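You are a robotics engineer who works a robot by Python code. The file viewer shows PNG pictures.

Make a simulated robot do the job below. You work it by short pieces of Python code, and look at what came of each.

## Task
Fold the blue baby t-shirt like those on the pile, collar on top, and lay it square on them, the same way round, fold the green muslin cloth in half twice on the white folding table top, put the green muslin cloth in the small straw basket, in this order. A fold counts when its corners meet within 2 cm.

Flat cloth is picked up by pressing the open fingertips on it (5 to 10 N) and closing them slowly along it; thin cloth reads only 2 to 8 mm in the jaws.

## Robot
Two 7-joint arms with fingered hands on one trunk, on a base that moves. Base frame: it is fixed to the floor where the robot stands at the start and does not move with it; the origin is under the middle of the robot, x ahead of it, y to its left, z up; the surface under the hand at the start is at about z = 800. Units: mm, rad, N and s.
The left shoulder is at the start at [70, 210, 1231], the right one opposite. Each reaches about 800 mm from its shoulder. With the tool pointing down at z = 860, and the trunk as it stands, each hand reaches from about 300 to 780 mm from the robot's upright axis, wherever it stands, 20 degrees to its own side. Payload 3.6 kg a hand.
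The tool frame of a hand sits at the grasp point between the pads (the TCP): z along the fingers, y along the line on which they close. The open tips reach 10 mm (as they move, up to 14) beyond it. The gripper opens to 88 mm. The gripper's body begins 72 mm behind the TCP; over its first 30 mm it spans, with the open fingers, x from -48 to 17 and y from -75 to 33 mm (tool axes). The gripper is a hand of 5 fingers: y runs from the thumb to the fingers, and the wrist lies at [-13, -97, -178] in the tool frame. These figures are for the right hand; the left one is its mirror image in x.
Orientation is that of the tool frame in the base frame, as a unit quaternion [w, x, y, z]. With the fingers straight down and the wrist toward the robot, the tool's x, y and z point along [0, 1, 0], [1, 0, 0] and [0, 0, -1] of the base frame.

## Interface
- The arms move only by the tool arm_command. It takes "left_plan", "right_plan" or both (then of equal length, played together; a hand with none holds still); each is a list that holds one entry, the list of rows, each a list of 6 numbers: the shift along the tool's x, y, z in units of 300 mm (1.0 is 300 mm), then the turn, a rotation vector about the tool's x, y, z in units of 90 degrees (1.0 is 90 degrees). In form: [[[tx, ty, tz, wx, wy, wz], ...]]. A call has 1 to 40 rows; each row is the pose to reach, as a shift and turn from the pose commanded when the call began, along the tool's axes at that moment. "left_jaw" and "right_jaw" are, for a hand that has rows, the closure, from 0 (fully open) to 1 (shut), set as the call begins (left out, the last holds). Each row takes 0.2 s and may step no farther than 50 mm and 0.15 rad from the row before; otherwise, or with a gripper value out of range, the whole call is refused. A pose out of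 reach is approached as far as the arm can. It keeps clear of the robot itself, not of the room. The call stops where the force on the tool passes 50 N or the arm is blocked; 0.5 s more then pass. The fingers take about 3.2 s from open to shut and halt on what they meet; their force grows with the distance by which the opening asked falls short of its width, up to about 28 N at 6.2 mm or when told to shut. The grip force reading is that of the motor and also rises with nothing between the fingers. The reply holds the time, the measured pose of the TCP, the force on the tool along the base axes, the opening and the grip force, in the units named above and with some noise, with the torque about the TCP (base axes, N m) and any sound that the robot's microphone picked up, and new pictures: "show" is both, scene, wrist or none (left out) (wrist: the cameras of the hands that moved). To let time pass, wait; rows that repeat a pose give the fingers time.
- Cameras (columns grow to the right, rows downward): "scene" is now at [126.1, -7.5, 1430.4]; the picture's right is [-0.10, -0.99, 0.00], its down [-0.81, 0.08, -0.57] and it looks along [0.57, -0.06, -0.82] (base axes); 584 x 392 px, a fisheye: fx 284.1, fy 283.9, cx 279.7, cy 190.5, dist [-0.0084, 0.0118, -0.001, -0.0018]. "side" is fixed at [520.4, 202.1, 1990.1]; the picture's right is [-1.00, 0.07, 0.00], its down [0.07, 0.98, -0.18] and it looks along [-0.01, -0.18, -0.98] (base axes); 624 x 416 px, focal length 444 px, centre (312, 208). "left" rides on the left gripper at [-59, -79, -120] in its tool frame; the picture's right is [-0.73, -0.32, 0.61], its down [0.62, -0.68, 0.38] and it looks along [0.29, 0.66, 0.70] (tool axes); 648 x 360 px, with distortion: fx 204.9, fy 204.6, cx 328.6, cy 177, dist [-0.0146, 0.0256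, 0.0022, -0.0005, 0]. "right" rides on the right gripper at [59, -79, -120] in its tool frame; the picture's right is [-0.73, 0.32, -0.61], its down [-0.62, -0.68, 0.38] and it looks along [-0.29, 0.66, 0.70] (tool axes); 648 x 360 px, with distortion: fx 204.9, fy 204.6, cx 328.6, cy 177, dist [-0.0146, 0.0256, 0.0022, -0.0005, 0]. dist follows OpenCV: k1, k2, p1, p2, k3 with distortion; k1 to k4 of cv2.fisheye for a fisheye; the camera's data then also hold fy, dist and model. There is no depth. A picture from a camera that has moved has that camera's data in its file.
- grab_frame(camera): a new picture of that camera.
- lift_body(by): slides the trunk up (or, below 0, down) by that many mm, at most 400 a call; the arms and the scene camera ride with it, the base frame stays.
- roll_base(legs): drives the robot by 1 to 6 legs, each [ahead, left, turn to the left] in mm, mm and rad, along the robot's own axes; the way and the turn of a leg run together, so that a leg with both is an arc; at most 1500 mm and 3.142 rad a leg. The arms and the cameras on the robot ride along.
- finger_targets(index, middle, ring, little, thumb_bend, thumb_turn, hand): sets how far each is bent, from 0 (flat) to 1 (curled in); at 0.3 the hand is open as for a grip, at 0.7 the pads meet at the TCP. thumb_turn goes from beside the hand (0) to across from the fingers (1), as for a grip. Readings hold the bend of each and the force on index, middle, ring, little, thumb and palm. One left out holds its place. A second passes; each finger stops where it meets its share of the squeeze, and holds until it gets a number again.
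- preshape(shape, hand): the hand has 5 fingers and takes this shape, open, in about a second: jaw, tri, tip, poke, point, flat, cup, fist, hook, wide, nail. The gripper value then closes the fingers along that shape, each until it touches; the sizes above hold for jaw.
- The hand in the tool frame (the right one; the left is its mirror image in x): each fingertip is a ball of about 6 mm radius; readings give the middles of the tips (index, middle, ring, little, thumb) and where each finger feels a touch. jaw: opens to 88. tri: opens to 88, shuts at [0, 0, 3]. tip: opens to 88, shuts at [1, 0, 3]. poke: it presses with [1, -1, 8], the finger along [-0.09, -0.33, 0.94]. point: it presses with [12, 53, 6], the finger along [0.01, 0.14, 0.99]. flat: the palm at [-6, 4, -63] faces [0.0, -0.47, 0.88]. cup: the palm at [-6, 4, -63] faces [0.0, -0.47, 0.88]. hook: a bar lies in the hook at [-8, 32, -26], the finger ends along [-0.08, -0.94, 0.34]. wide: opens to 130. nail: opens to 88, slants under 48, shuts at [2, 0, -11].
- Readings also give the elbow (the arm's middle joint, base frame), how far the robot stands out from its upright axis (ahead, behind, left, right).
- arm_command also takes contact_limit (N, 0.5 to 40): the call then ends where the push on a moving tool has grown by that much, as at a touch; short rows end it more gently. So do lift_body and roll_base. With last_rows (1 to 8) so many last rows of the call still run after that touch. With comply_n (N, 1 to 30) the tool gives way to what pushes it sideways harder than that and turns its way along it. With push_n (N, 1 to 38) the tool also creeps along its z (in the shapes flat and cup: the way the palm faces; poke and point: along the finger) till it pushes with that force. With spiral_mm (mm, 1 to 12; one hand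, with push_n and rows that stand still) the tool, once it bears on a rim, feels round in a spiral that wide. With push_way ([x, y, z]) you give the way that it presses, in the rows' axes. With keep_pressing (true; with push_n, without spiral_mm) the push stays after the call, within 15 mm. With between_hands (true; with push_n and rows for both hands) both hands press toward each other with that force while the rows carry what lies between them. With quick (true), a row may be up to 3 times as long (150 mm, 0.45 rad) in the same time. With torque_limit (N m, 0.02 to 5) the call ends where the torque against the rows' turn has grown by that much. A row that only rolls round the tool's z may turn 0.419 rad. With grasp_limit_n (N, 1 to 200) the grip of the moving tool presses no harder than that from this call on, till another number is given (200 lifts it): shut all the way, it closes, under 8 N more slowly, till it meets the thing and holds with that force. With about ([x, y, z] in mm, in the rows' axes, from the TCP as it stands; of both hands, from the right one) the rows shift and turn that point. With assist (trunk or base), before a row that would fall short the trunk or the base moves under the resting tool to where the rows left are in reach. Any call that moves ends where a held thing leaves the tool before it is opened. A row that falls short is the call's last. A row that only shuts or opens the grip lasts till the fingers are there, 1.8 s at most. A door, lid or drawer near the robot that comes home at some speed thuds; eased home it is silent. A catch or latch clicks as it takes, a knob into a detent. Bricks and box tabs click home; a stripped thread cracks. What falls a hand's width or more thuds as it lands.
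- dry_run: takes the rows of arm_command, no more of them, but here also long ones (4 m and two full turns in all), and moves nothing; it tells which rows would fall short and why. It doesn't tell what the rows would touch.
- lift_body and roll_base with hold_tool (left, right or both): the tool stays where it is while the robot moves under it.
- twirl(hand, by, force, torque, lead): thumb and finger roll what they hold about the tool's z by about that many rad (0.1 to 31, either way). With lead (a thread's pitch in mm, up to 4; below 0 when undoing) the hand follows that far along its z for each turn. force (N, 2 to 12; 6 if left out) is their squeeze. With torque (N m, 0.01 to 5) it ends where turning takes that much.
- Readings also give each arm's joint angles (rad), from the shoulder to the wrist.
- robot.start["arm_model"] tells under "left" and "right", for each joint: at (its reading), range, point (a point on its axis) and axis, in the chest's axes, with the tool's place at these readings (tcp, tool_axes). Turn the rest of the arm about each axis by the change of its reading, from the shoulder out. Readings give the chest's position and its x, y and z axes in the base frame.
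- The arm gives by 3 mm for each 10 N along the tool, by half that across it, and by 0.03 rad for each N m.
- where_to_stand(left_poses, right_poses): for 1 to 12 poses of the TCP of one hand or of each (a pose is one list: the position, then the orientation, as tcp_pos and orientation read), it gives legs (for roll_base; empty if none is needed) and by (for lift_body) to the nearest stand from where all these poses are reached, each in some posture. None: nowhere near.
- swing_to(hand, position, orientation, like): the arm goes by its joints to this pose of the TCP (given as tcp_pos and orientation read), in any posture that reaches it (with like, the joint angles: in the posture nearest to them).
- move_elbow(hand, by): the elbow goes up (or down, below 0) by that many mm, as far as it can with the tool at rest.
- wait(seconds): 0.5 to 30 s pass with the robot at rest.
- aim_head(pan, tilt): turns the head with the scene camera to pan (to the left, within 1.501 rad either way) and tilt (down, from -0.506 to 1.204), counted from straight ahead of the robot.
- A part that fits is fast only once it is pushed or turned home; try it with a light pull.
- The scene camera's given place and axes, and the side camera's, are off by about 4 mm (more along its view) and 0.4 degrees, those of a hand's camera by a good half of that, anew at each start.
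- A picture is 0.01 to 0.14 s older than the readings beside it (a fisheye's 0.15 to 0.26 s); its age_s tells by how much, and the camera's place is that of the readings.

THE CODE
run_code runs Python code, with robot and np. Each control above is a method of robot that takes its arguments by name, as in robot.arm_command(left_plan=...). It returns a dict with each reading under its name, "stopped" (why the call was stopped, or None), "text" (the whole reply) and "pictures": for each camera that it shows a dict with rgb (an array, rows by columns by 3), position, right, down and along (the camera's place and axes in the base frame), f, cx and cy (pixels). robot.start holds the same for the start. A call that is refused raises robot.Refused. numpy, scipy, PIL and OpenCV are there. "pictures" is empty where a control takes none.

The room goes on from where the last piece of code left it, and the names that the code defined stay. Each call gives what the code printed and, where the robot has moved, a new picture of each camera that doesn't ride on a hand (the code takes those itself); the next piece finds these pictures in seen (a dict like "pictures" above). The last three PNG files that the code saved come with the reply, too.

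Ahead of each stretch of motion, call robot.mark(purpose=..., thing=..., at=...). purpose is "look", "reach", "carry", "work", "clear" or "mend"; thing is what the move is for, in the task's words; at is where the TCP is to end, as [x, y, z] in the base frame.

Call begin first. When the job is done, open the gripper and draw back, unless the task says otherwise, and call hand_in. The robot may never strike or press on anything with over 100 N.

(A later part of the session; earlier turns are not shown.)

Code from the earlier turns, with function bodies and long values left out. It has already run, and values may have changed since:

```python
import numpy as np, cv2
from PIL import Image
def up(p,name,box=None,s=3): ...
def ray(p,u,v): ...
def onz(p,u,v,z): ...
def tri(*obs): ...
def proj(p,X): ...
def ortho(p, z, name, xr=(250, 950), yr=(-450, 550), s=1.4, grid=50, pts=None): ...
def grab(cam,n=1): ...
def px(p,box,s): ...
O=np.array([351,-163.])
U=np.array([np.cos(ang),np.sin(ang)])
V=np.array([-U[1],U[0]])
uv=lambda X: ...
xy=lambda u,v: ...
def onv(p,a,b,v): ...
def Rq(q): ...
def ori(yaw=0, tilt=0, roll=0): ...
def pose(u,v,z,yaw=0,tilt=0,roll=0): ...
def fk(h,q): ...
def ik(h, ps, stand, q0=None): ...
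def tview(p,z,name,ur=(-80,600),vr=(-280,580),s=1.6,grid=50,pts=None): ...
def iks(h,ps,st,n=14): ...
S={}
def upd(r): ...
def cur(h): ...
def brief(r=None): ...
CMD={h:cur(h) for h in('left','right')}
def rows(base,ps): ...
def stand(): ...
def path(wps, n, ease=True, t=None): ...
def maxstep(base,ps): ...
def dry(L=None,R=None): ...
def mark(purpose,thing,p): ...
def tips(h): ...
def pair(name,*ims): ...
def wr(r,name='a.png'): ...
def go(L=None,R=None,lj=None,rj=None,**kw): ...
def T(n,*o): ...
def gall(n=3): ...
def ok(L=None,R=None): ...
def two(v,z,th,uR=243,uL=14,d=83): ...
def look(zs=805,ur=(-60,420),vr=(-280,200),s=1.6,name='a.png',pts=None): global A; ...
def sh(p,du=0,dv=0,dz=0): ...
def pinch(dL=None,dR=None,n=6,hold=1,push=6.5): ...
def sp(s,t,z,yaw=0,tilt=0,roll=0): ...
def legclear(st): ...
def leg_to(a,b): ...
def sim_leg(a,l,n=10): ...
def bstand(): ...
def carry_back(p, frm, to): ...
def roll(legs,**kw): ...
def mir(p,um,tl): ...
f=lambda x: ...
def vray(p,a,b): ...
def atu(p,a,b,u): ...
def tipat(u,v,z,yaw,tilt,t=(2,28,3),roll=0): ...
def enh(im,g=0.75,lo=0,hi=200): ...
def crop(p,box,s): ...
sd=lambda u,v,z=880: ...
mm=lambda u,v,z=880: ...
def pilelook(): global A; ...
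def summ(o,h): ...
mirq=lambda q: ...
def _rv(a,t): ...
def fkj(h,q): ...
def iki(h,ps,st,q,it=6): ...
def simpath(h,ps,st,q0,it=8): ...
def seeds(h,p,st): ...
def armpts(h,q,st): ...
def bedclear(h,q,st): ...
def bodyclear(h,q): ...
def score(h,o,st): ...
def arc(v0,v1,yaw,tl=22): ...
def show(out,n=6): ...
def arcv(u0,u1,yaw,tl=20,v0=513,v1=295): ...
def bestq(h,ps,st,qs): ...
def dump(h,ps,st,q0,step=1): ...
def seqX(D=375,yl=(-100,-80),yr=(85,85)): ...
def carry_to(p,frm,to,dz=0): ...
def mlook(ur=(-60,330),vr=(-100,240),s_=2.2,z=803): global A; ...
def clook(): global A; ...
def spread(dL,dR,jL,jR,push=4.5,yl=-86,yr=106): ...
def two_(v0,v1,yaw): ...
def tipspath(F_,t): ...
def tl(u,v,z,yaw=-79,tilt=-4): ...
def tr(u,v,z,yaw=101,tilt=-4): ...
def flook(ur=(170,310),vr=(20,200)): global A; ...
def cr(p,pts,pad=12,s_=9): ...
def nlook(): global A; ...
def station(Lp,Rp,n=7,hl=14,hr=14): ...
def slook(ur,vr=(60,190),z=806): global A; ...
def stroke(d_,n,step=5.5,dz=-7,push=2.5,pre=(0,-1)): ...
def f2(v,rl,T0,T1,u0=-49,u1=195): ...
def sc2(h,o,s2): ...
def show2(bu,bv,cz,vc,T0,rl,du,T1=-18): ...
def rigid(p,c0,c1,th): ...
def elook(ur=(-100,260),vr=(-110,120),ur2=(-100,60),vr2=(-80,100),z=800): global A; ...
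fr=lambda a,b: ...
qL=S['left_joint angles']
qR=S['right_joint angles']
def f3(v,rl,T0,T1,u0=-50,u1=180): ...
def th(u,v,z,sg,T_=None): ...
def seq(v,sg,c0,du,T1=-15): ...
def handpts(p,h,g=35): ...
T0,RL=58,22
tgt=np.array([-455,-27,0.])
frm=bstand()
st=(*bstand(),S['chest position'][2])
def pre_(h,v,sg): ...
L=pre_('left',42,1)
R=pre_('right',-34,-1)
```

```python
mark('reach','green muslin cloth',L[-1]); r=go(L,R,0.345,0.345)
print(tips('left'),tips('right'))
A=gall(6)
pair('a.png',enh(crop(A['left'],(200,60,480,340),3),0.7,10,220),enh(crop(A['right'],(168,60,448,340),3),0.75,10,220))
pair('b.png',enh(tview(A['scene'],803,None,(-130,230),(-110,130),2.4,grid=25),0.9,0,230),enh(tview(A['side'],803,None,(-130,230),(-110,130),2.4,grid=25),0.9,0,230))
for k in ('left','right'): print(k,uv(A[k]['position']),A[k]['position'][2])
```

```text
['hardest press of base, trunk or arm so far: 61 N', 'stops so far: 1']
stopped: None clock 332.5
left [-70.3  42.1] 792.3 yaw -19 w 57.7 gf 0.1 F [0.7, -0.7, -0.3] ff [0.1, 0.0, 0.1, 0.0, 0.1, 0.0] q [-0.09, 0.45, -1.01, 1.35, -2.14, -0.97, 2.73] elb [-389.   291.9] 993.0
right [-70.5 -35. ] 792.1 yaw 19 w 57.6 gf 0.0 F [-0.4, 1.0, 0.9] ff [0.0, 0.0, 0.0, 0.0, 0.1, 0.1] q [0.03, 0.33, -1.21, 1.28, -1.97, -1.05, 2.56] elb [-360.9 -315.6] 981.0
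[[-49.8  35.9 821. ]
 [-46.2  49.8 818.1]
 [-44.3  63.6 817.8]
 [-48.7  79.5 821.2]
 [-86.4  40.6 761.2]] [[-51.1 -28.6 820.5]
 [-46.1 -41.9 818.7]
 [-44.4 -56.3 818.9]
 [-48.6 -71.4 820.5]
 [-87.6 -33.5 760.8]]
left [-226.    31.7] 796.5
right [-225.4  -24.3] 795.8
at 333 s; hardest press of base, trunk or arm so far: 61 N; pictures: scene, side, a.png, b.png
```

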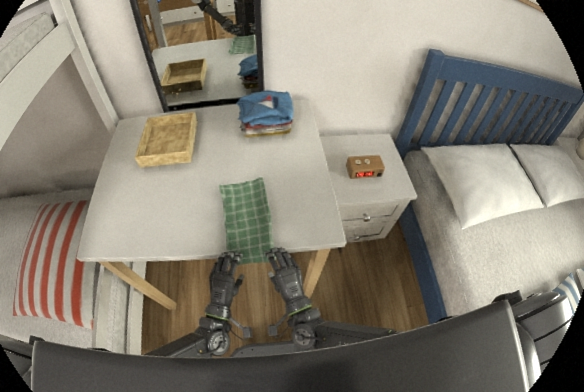

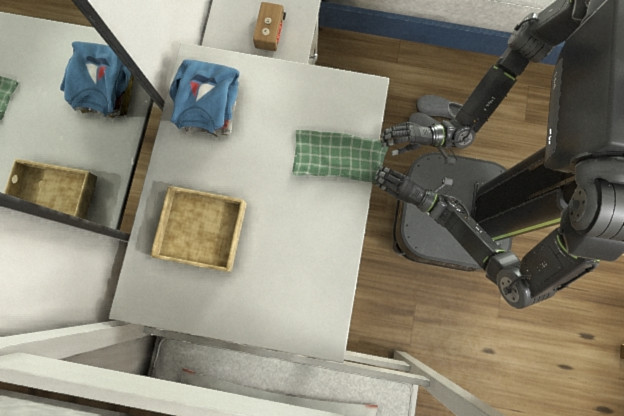

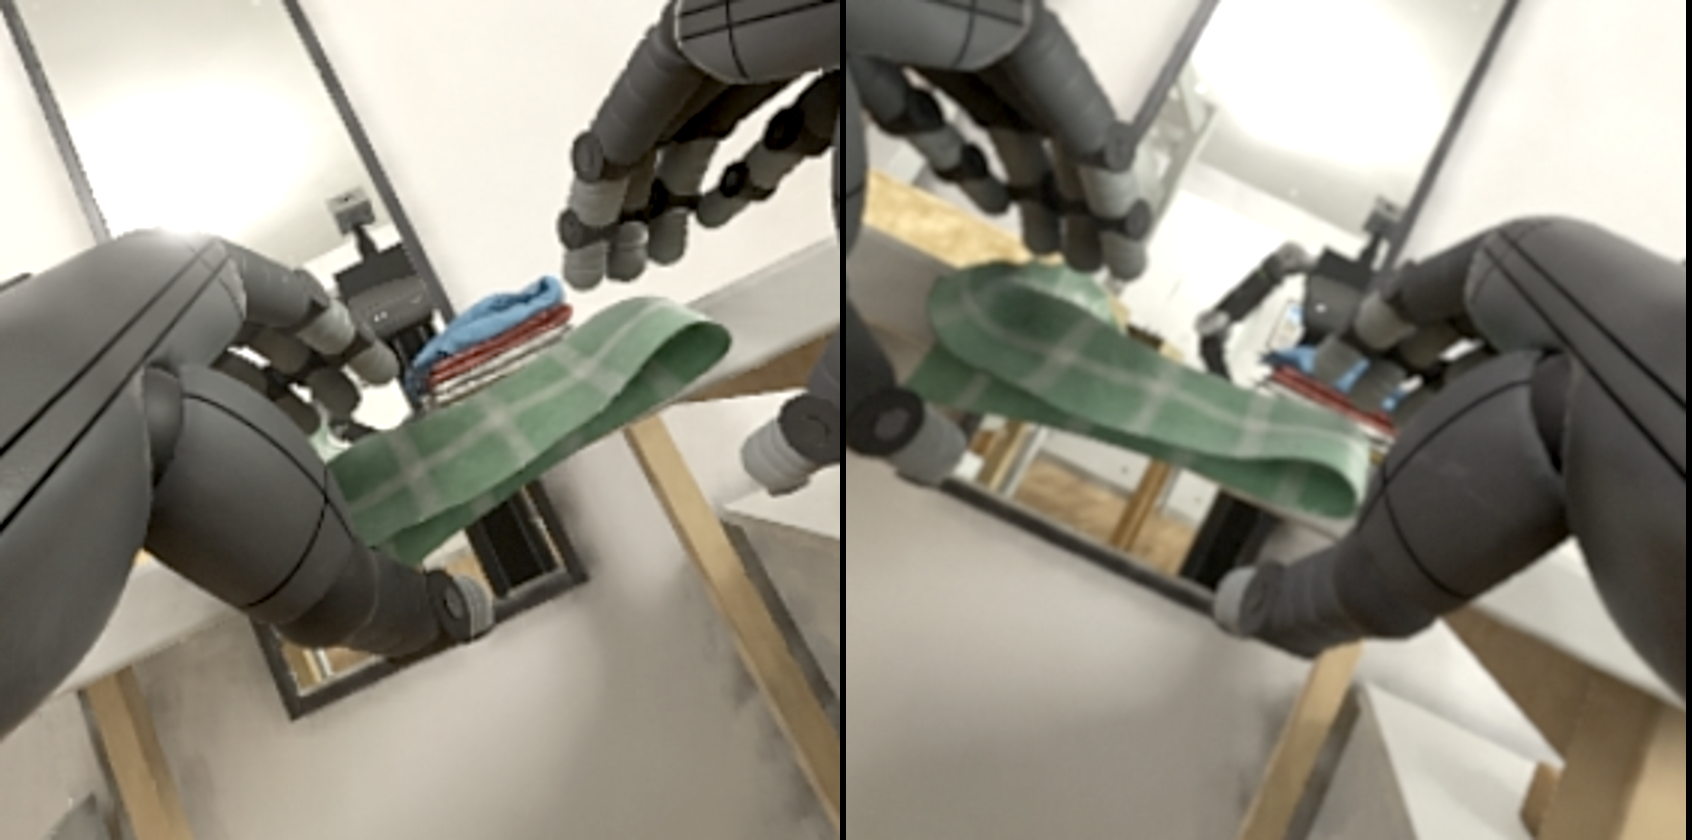

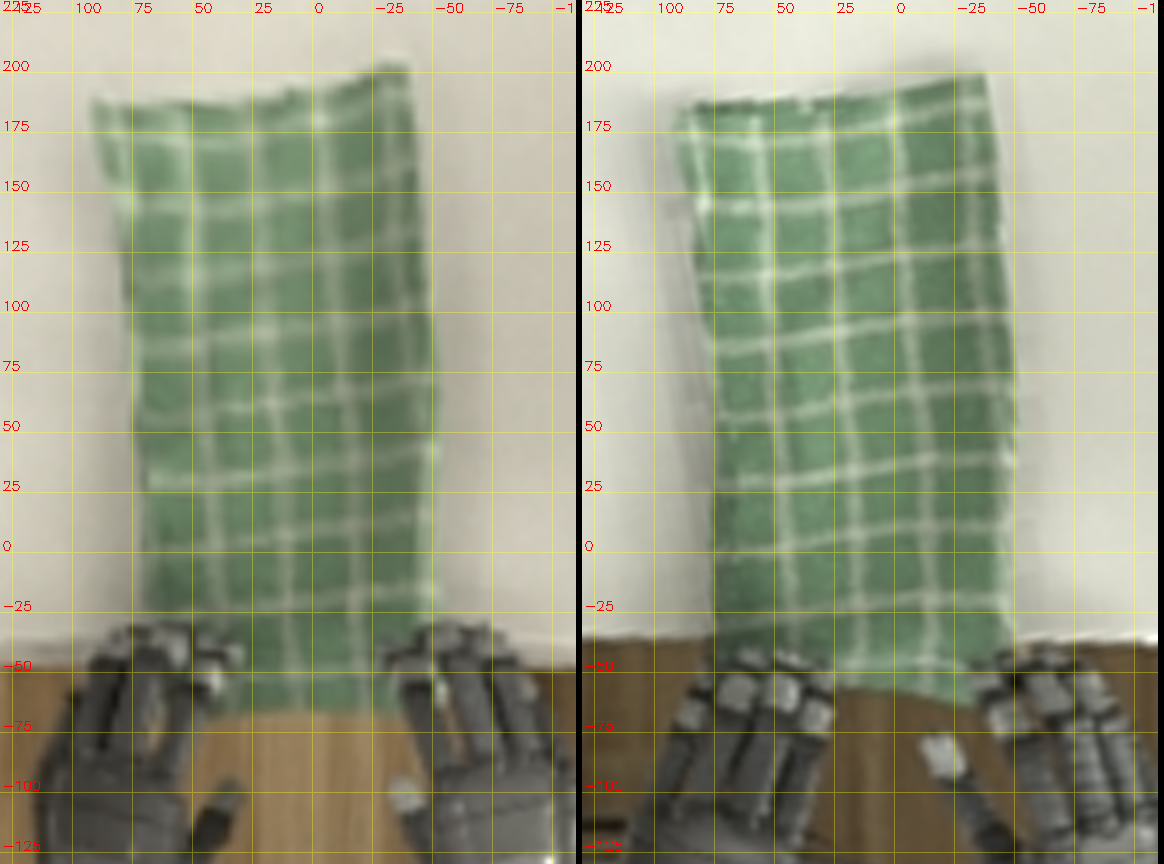

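```python
def fview(p,u,vr=(-70,100),zr=(745,835),s_=5,grid=10):
    zs=np.arange(zr[1],zr[0],-1/s_); vs=np.arange(vr[1],vr[0],-1/s_); Vv,Zz=np.meshgrid(vs,zs); XY=O+u*U+Vv[...,None]*V
    m=proj(p,np.concatenate([XY,Zz[...,None]],-1)).astype(np.float32); im=cv2.remap(np.ascontiguousarray(p['rgb']),m[...,0],m[...,1],cv2.INTER_CUBIC)
    im=enh(im,0.65,10,210); ov=im.copy()
    for z in range(int(np.ceil(zr[0]/grid))*grid,zr[1],grid): r_=int((zr[1]-z)*s_); cv2.line(ov,(0,r_),(ov.shape[1],r_),(255,255,0),1); cv2.putText(im,str(z),(2,r_-2),0,.45,(255,0,0),1); cv2.putText(ov,str(z),(2,r_-2),0,.45,(255,0,0),1)
    for v in range(int(np.ceil(vr[0]/grid))*grid,vr[1],grid): c=int((vr[1]-v)*s_); cv2.line(ov,(c,0),(c,ov.shape[0]),(255,255,0),1); cv2.putText(im,str(v),(c+2,12),0,.45,(255,0,0),1); cv2.putText(ov,str(v),(c+2,12),0,.45,(255,0,0),1)
    return cv2.addWeighted(im,.75,ov,.25,0)
A=gall(8)
Image.fromarray(np.vstack([fview(A['left'],-53,s_=6),fview(A['right'],-53,s_=6)])).save('a.png')
```

```text
at 333 s; hardest press of base, trunk or arm so far: 61 N; pictures: a.png
```

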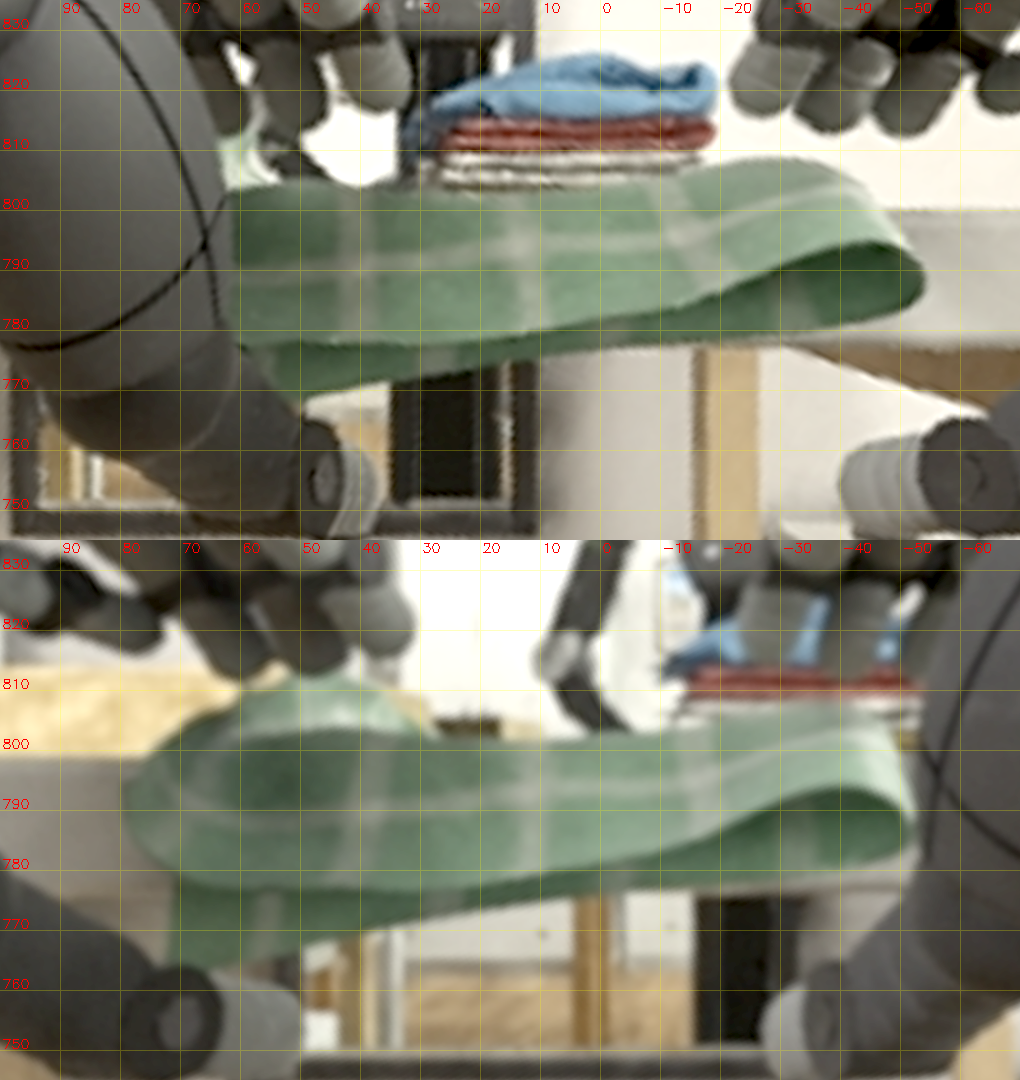

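```python
def thg(u,v,z,sg,g): return tipat(u,v,z,0,T0,t=(0,-g,2),roll=-sg*RL)
L=path([CMD['left'],thg(-63,43,756,1,38.3),thg(-43,43,757.5,1,38.3),thg(-45,43,767,1,38.3),thg(-51,43,778,1,38.3),thg(-57,43,788,1,38.3)],11,ease=False,t=[0,2.5,5,7,9,11])
R=path([CMD['right'],thg(-63,-34,763,-1,35),thg(-45,-34,766,-1,35),thg(-46,-34,773,-1,35),thg(-50,-34,781,-1,35),thg(-55,-34,789,-1,35)],11,ease=False,t=[0,2.5,5,7,9,11])
if ok(L,R):
    mark('reach','green muslin cloth',L[-1]); r=go(L,R,0.27,0.345)
    print(tips('left'),tips('right'))
    A=gall(6)
    pair('a.png',enh(crop(A['left'],(240,80,460,300),4),0.7,10,220),enh(crop(A['right'],(188,80,408,300),4),0.75,10,220))
    Image.fromarray(np.vstack([fview(A['left'],-62,zr=(760,850),s_=5),fview(A['right'],-62,zr=(760,850),s_=5)])).save('c.png')
    pair('b.png',enh(tview(A['scene'],803,None,(-130,230),(-110,130),2.4,grid=25),0.9,0,230),enh(tview(A['side'],803,None,(-130,230),(-110,130),2.4,grid=25),0.9,0,230))
```

```text
['hardest press of base, trunk or arm so far: 61 N', 'stops so far: 1']
stopped: None clock 335.3
left [-37.1  42.9] 821.1 yaw -19 w 64.3 gf 0.1 F [-0.1, -1.2, -0.8] ff [0.0, 0.0, 0.1, 0.0, 0.0, 0.0] q [-0.05, 0.49, -0.97, 1.46, -2.06, -0.87, 2.66] elb [-378.1  301.9] 997.0
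right [-37.  -35.1] 819.1 yaw 19 w 57.6 gf 0.1 F [-0.2, 0.6, 0.7] ff [0.0, 0.1, 0.0, 0.1, 0.0, 0.0] q [0.07, 0.36, -1.16, 1.38, -1.9, -0.95, 2.49] elb [-348.3 -324.8] 985.0
[[-16.   36.8 852.6]
 [-11.5  52.2 850.1]
 [ -9.5  65.  848.4]
 [-14.6  80.6 853. ]
 [-55.4  41.4 787.1]] [[-17.5 -28.7 847.5]
 [-12.5 -42.  845.6]
 [-10.8 -56.5 845.9]
 [-15.1 -71.5 847.5]
 [-54.1 -33.6 787.8]]
at 335 s; hardest press of base, trunk or arm so far: 61 N; pictures: scene, side, a.png, c.png, b.png
```

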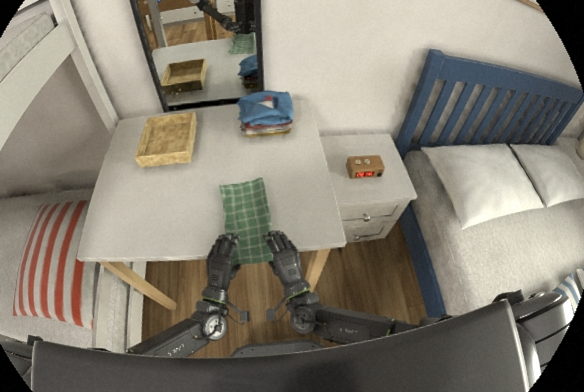

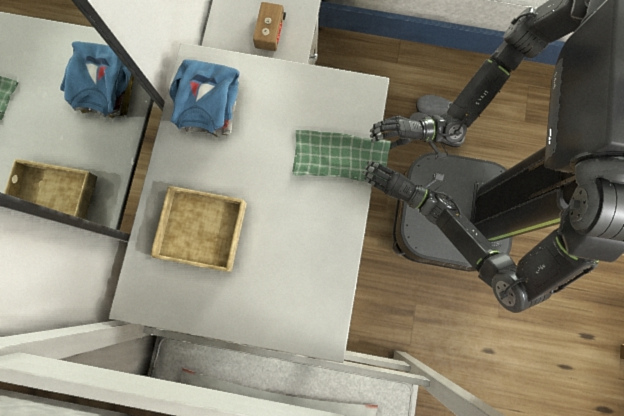

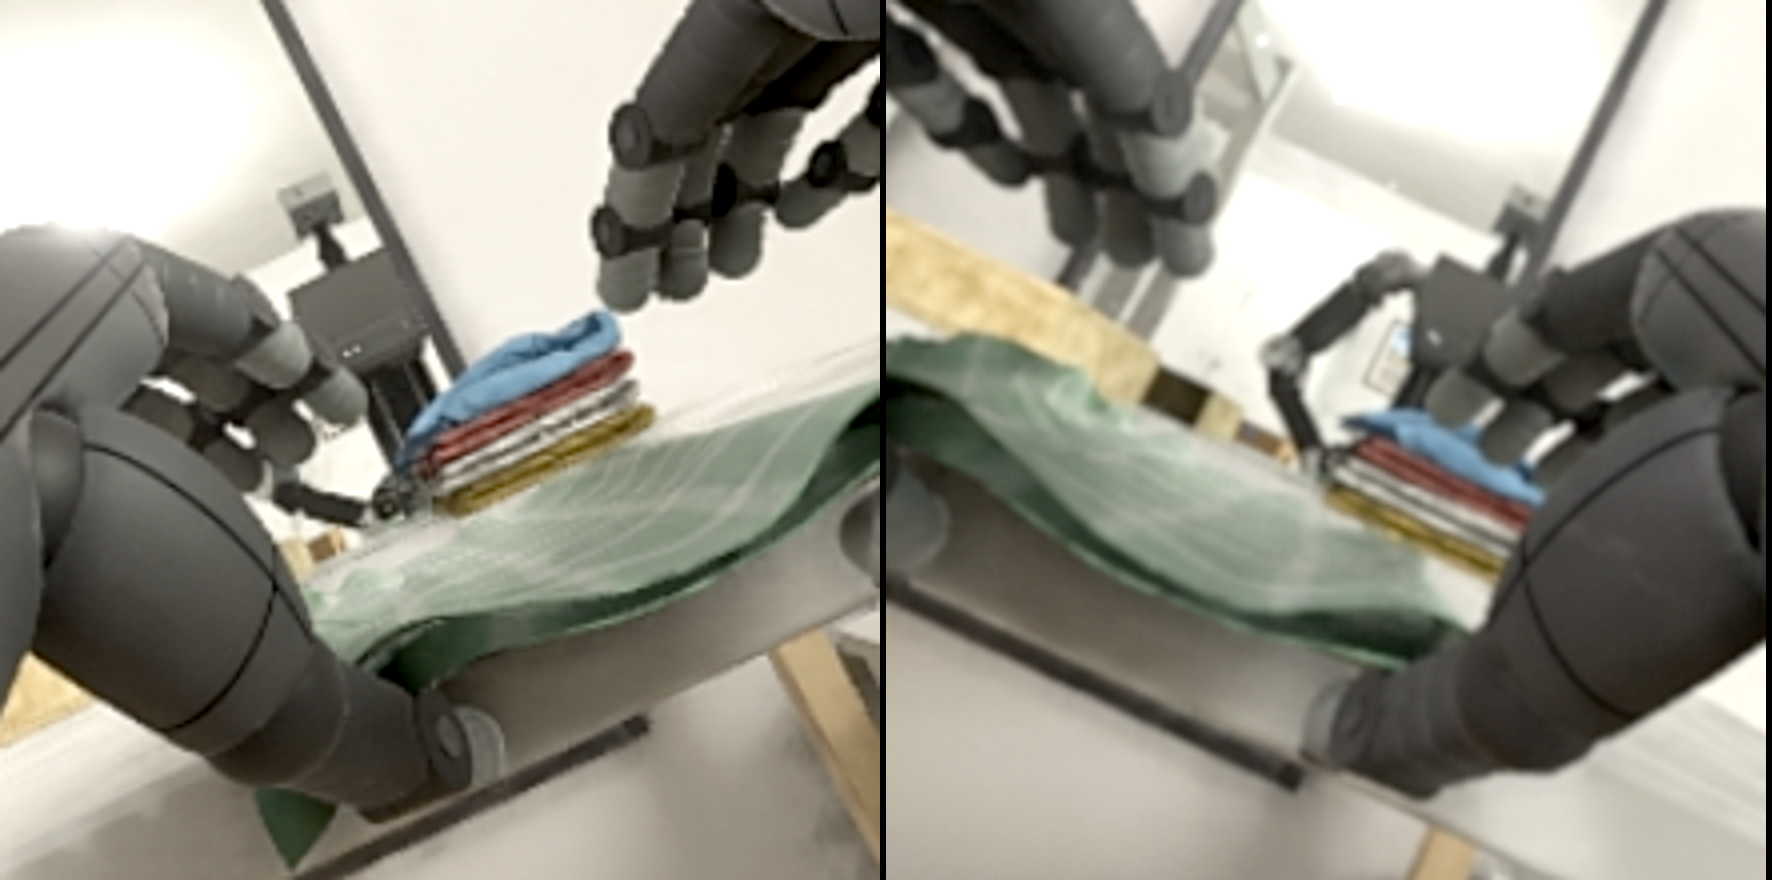

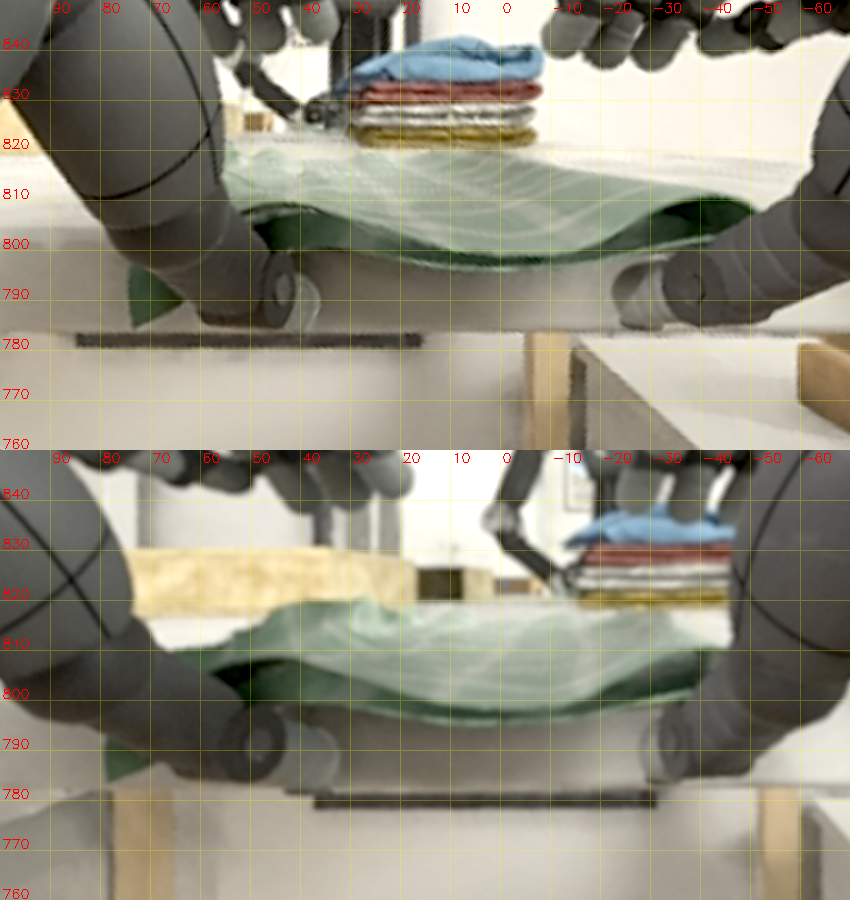

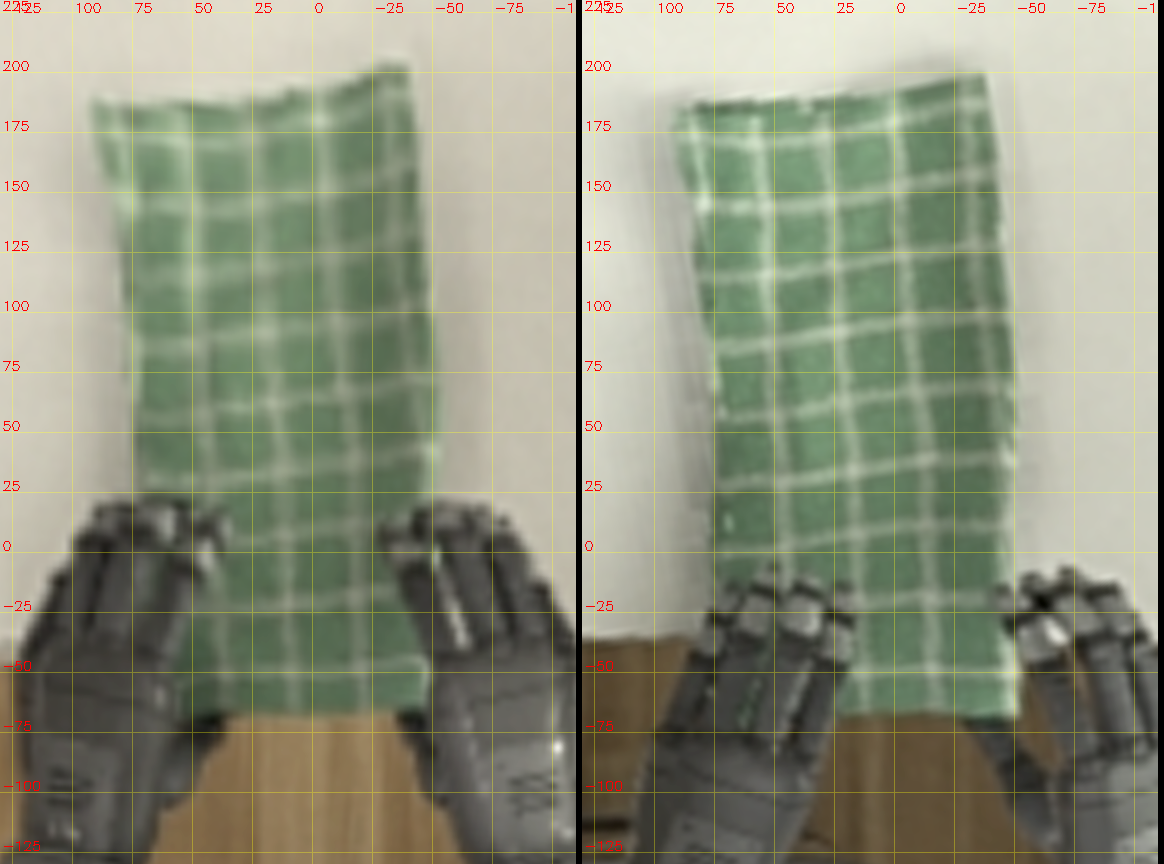

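```python
n=11
L=[sh(CMD['left'],-14*min(1,(i+1)/n),0,-10*min(1,(i+1)/n)) for i in range(n+2)]
R=[sh(CMD['right'],-13.5*min(1,(i+1)/10),0,-9*min(1,(i+1)/10)) for i in range(n+2)]
mark('work','green muslin cloth',L[-1]); r=go(L,R,1,1,grasp_limit_n=10)
print(tips('left'),tips('right'))
def glook(u=-60,zr=(770,850)):
    global A
    A=gall(6)
    pair('a.png',enh(crop(A['left'],(240,100,460,320),4),0.7,10,220),enh(crop(A['right'],(188,100,408,320),4),0.75,10,220))
    pair('b.png',enh(tview(A['scene'],803,None,(-130,230),(-110,130),2.4,grid=25),0.9,0,230),enh(tview(A['side'],803,None,(-130,230),(-110,130),2.4,grid=25),0.9,0,230))
glook()
```

```text
['hardest press of base, trunk or arm so far: 61 N', 'stops so far: 1']
stopped: None clock 338.7
left [-51.4  43.2] 811.1 yaw -19 w 0.0 gf 9.4 F [-0.2, -2.8, -0.6] ff [0.1, 0.0, 0.0, 0.0, 0.1, 0.0] q [-0.08, 0.48, -0.97, 1.43, -2.1, -0.9, 2.69] elb [-385.6  299. ] 995.0
right [-50.6 -35. ] 810.2 yaw 19 w 0.0 gf 4.8 F [0.7, 2.2, 2.6] ff [0.0, 0.1, 1.7, 0.0, 0.1, 0.1] q [0.05, 0.36, -1.18, 1.36, -1.92, -0.99, 2.51] elb [-352.9 -322.8] 983.0
[[-52.5  34.1 811.5]
 [-43.7  50.6 807.2]
 [-45.3  63.8 803.9]
 [-47.   80.6 810.1]
 [-51.6  42.  803.5]] [[-48.6 -29.3 810.7]
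 [-43.9 -43.  807.4]
 [-42.3 -55.9 805.5]
 [-29.1 -72.  836. ]
 [-52.3 -34.9 800.7]]
at 339 s; hardest press of base, trunk or arm so far: 61 N; pictures: scene, side, a.png, b.png
```

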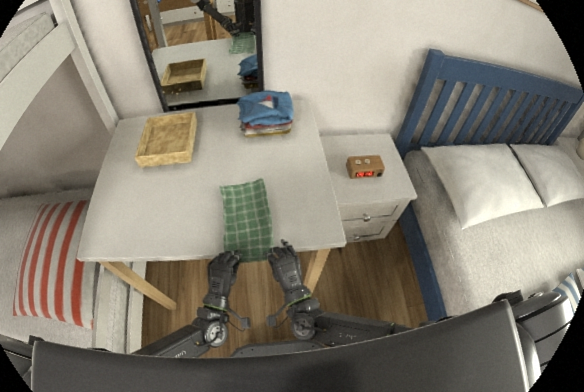

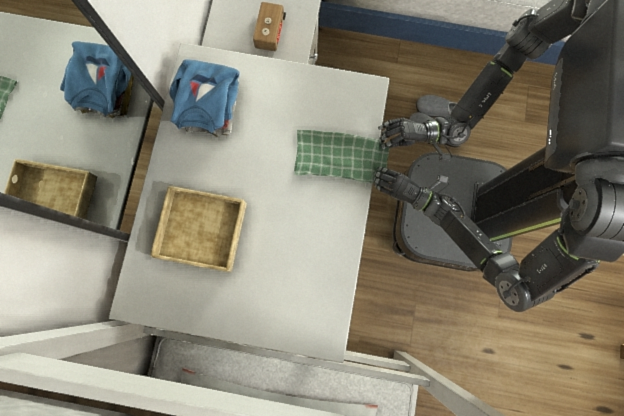

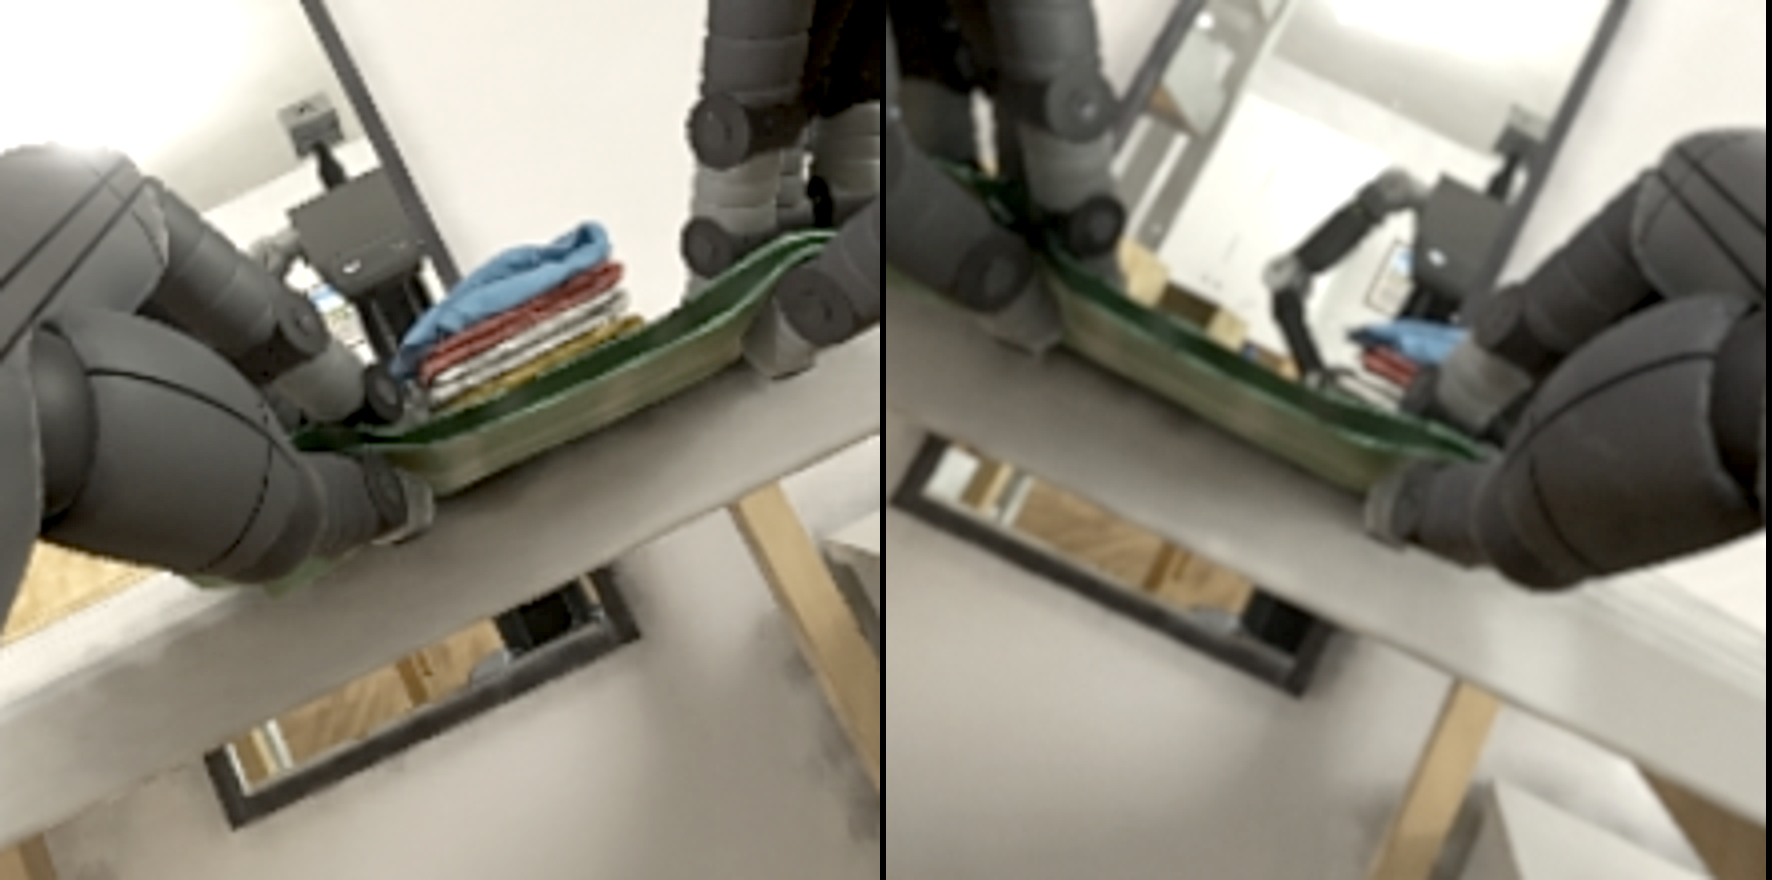

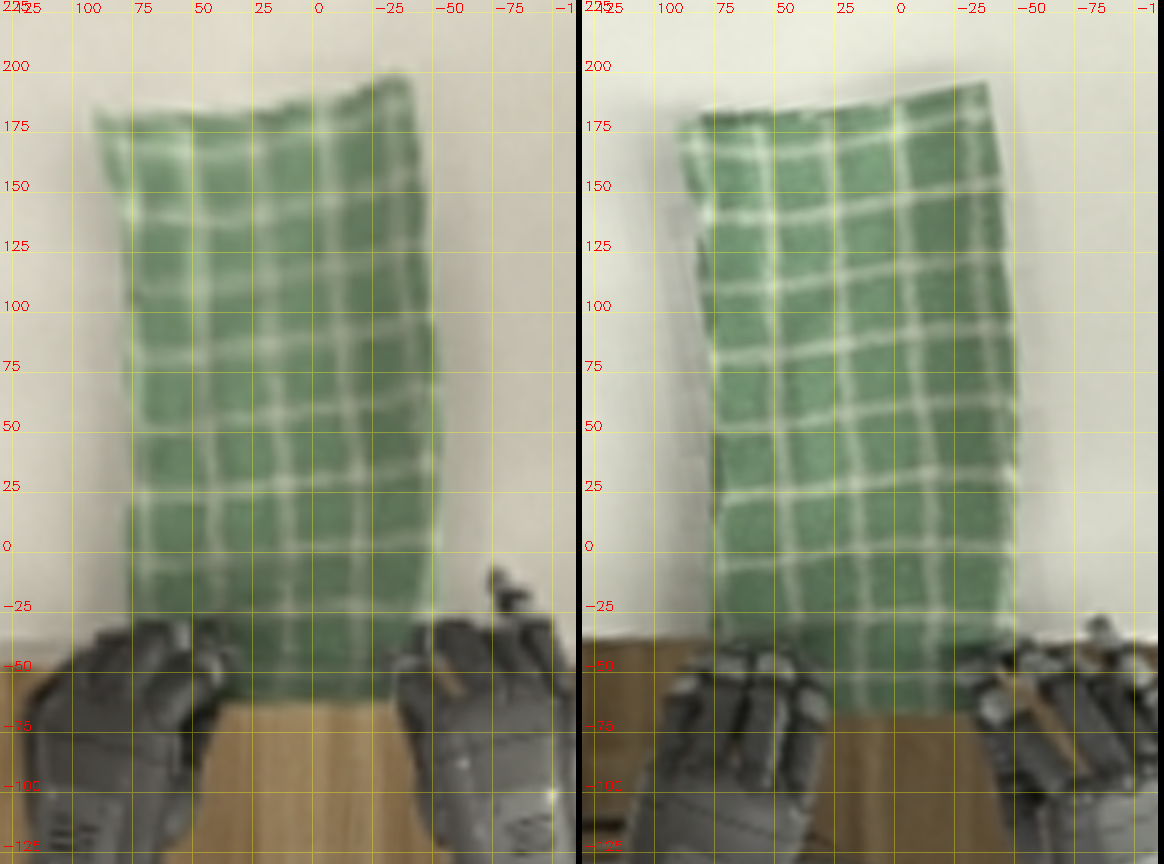

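```python
st=(*bstand(),S['chest position'][2]); print(st)
G={'left':(1,43,51,165),'right':(-1,-35,-25,173)}
def arc(h,T1,Ts=(50,36,17,-2,-12),rl1=16):
    sg,v0,v1,u1=G[h]; f=lambda x:v0+x*(v1-v0); rl=lambda x:-sg*(RL+x*(rl1-RL)); du=u1-169
    return [CMD[h],pose(-40,f(.05),845,0,Ts[0],rl(0)),pose(-8+du*.2,f(.2),878,0,Ts[1],rl(.2)),pose(48+du*.5,f(.45),898,0,Ts[2],rl(.5)),pose(108+du*.8,f(.75),887,0,Ts[3],rl(.8)),pose(148+du,f(.93),853,0,Ts[4],rl(1)),pose(163+du,v1,826,0,T1,rl(1))]
for h in G:
    for T1,Ts in((-15,(50,38,22,3,-10)),(-22,(50,36,17,-2,-15))):
        ps=path(arc(h,T1,Ts),20,ease=False); o=simpath(h,ps,st,S[h+'_joint angles'],6); Q=np.array([x[0] for x in o])
        print(h,T1,summ(o,h),round(sc2(h,o,st),2),'q4',Q[-1,3].round(2),'q6',Q[::3,5],'q2',Q[-1,1].round(2))
    W_=arc(h,-30,(50,37,22,0,-20)); ps=path(W_[:3]+[sh(W_[3],-22,0,-5)],10,ease=False); o=simpath(h,ps,st,S[h+'_joint angles'],6)
    for du in(70,):
        s3=(st[0]+du,st[1],st[2],st[3]); p2=path([sh(ps[-1],du,0,0)]+W_[5:],8,ease=False); o2=simpath(h,p2,s3,o[-1][0],6); Q=np.array([x[0] for x in o2])
        print(h,'step',summ(o,h),summ(o2,h),round(sc2(h,o2,s3),2),Q[-1])
```

```text
(np.float64(-449.4), np.float64(-34.4), np.float64(0.2540242909689872), 1279.0)
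left -15 err 0 marg 0.41(j7) elb v 232..334 z 997..1089 u -424..-147 0.4 q4 0.91 q6 [-0.76 -0.4  -0.6  -0.79 -0.89 -0.95 -0.95] q2 0.26
left -22 err 0 marg 0.39(j6) elb v 206..337 z 998..1104 u -425..-132 0.26 q4 0.71 q6 [-0.75 -0.38 -0.63 -0.83 -0.95 -1.02 -1.02] q2 0.17
left step err 0 marg 0.41(j7) elb v 296..338 z 997..1026 u -423..-318 err 0 marg 0.21(j6) elb v 251..341 z 1034..1079 u -224..-92 0.21 [ 0.78  0.32 -0.98  1.08  0.91 -1.2   0.7 ]
right -15 err 0 marg 0.37(j2) elb v -342..-212 z 986..1099 u -372..-134 0.18 q4 0.63 q6 [-0.88 -0.66 -0.75 -0.91 -1.   -1.04 -0.97] q2 -0.03
right -22 err 3 marg 0.18(j4) elb v -342..-166 z 986..1143 u -372..-116 -0.52 q4 0.21 q6 [-0.88 -0.65 -0.77 -0.95 -1.05 -1.09 -1.01] q2 -0.19
right step err 0 marg 0.50(j6) elb v -342..-335 z 985..1000 u -372..-293 err 0 marg 0.17(j6) elb v -336..-234 z 1006..1077 u -202..-79 0.17 [ 0.79  0.04 -0.87  0.87  0.71 -1.22  0.73]
at 339 s; hardest press of base, trunk or arm so far: 61 N; pictures: none, as the robot has not moved
```

```python
PL={}
for h in G:
    W_=arc(h,-28,(50,37,22,0,-20)); PL[h]=path(W_[:3]+[sh(W_[3],-24,0,-6)],12)
if ok(PL['left'],PL['right']):
    mark('work','green muslin cloth',PL['left'][-1]); r=go(PL['left'],PL['right'],1,1)
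    def f2look(ur=(-60,240),vr=(-90,130)):
        global A
        A=gall(6)
        pair('a.png',enh(crop(A['left'],(200,60,520,360),3),0.75,10,220),enh(crop(A['right'],(128,60,448,360),3),0.8,10,220))
        pair('b.png',enh(tview(A['scene'],803,None,ur,vr,2.8,grid=25),0.9,0,230),enh(tview(A['side'],803,None,ur,vr,2.8,grid=25),0.9,0,230))
    f2look()
```

```text
['hardest press of base, trunk or arm so far: 61 N', 'stops so far: 1']
stopped: None clock 342.1
left [22.9 45.6] 891.2 yaw -8 w 0.0 gf 9.7 F [-0.1, -0.7, -1.2] ff [0.1, 0.0, 0.1, 0.0, 0.1, 0.0] q [0.17, 0.62, -0.86, 1.99, -0.28, -0.79, 1.31] elb [-316.8  341. ] 1024.0
right [ 26.6 -30.7] 891.3 yaw 8 w 0.0 gf 4.7 F [0.7, -0.2, 0.6] ff [0.0, 0.0, 0.0, 0.1, 0.0, 0.1] q [0.24, 0.41, -0.95, 1.9, -0.37, -0.91, 1.29] elb [-294.7 -341.2] 1000.0
at 343 s; hardest press of base, trunk or arm so far: 61 N; pictures: scene, side, a.png, b.png
```

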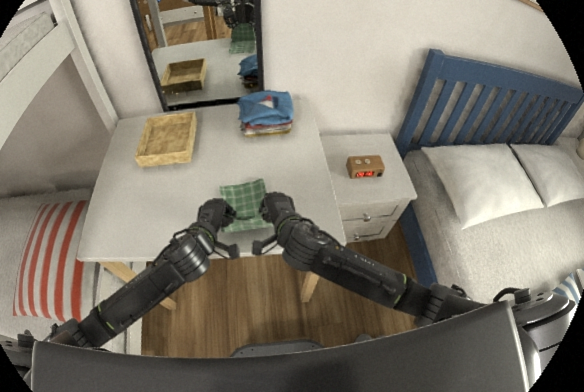

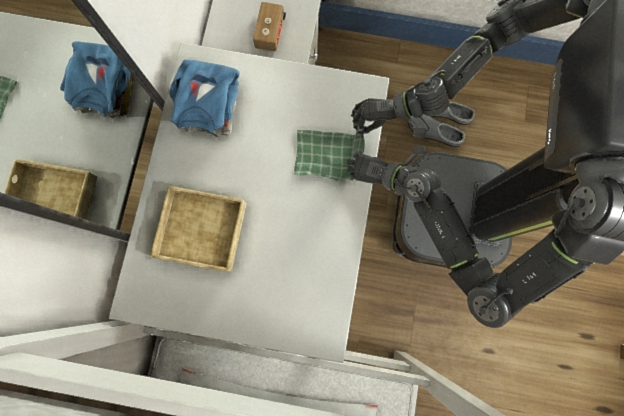

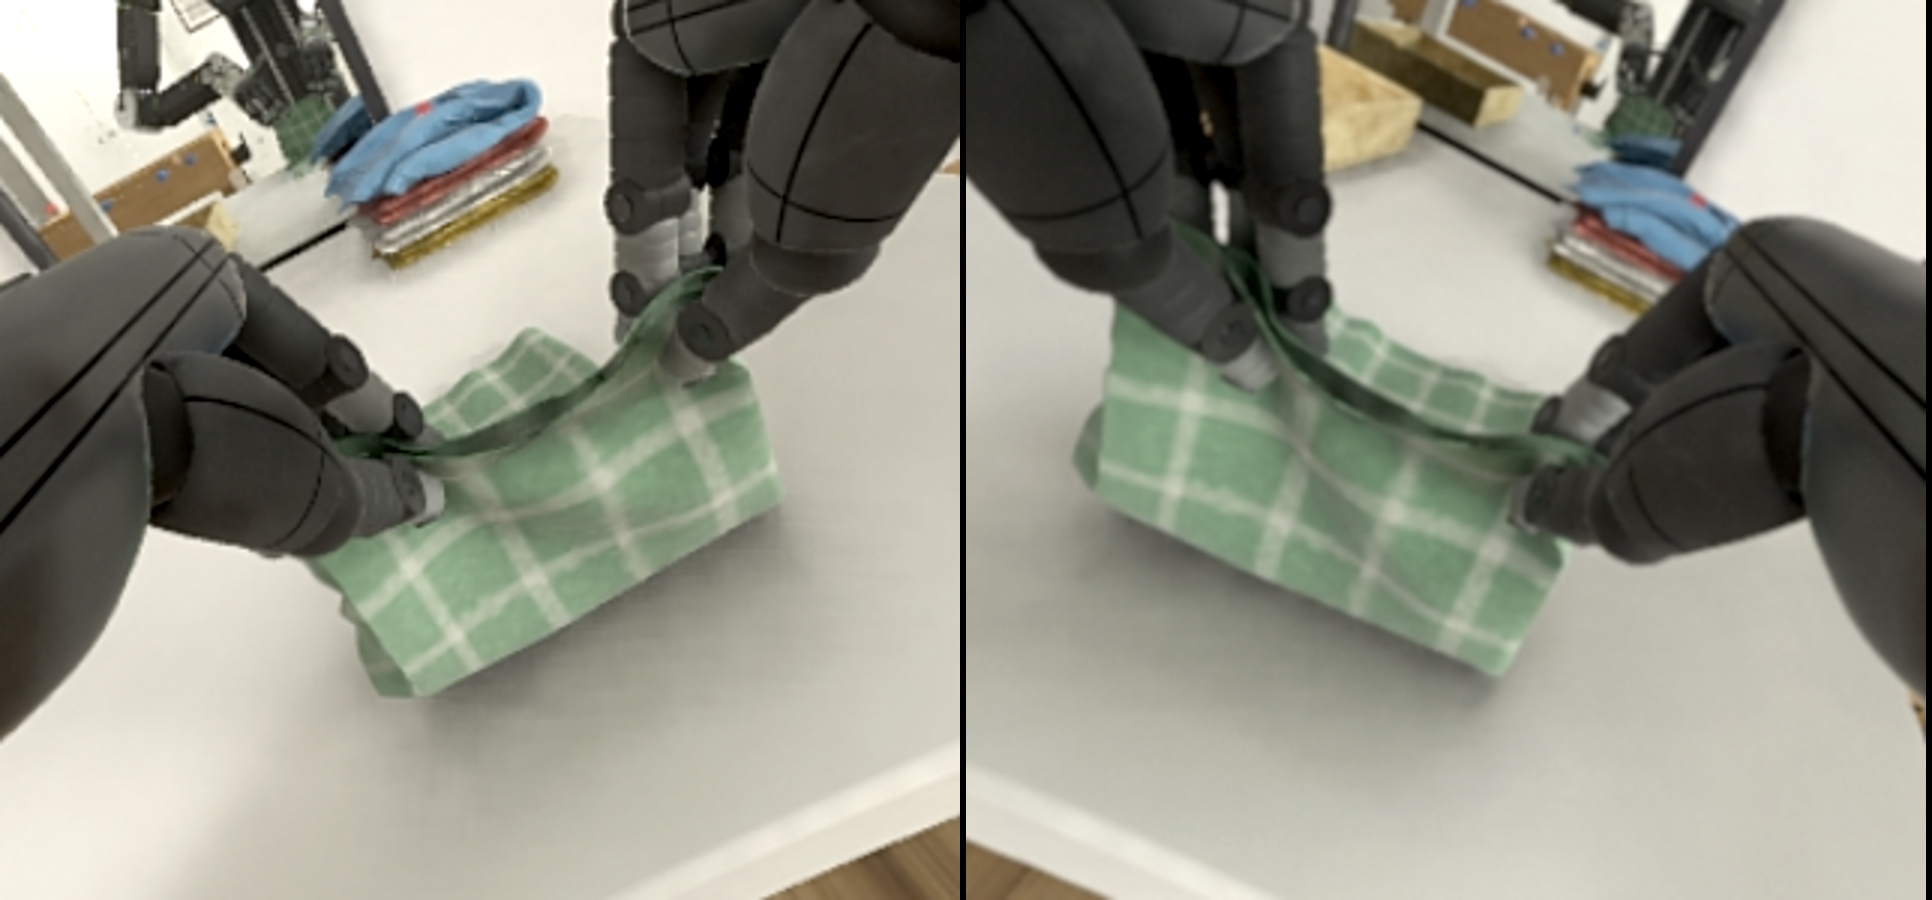

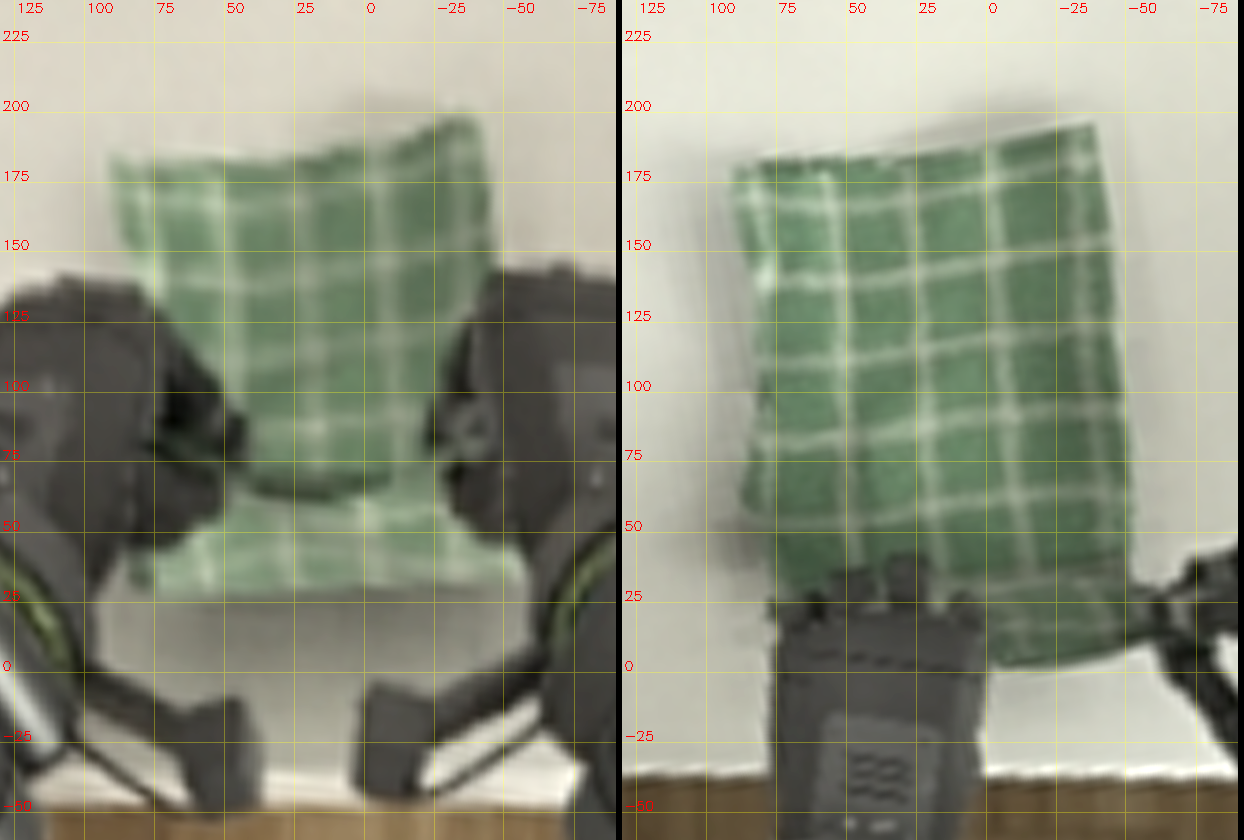

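```python
frm=bstand(); tgt=frm+np.array([70,3,0])
robot.mark(purpose='work',thing='green muslin cloth',at=[float(x) for x in carry_to(cur('left'),frm,tgt)[0]])
roll([leg_to(frm,tgt)])
f2look()
```

```text
stopped: None clock 344.8
left [94.4 47.4] 890.8 yaw -8 w 0.0 gf 9.9 F [0.7, -0.9, -0.5] ff [0.0, 0.0, 0.0, 0.1, 0.1, 0.0] q [0.17, 0.62, -0.86, 1.99, -0.28, -0.79, 1.31] elb [-245.   342.6] 1024.0
right [ 98.4 -29.4] 890.8 yaw 8 w 0.0 gf 4.3 F [1.0, -0.1, 0.7] ff [0.0, 0.0, 0.0, 0.1, 0.0, 0.0] q [0.24, 0.41, -0.95, 1.89, -0.36, -0.91, 1.29] elb [-223.1 -338.7] 1000.0
[-379.9  -27.4   -0.1]
at 346 s; hardest press of base, trunk or arm so far: 61 N; pictures: scene, side, a.png, b.png
```

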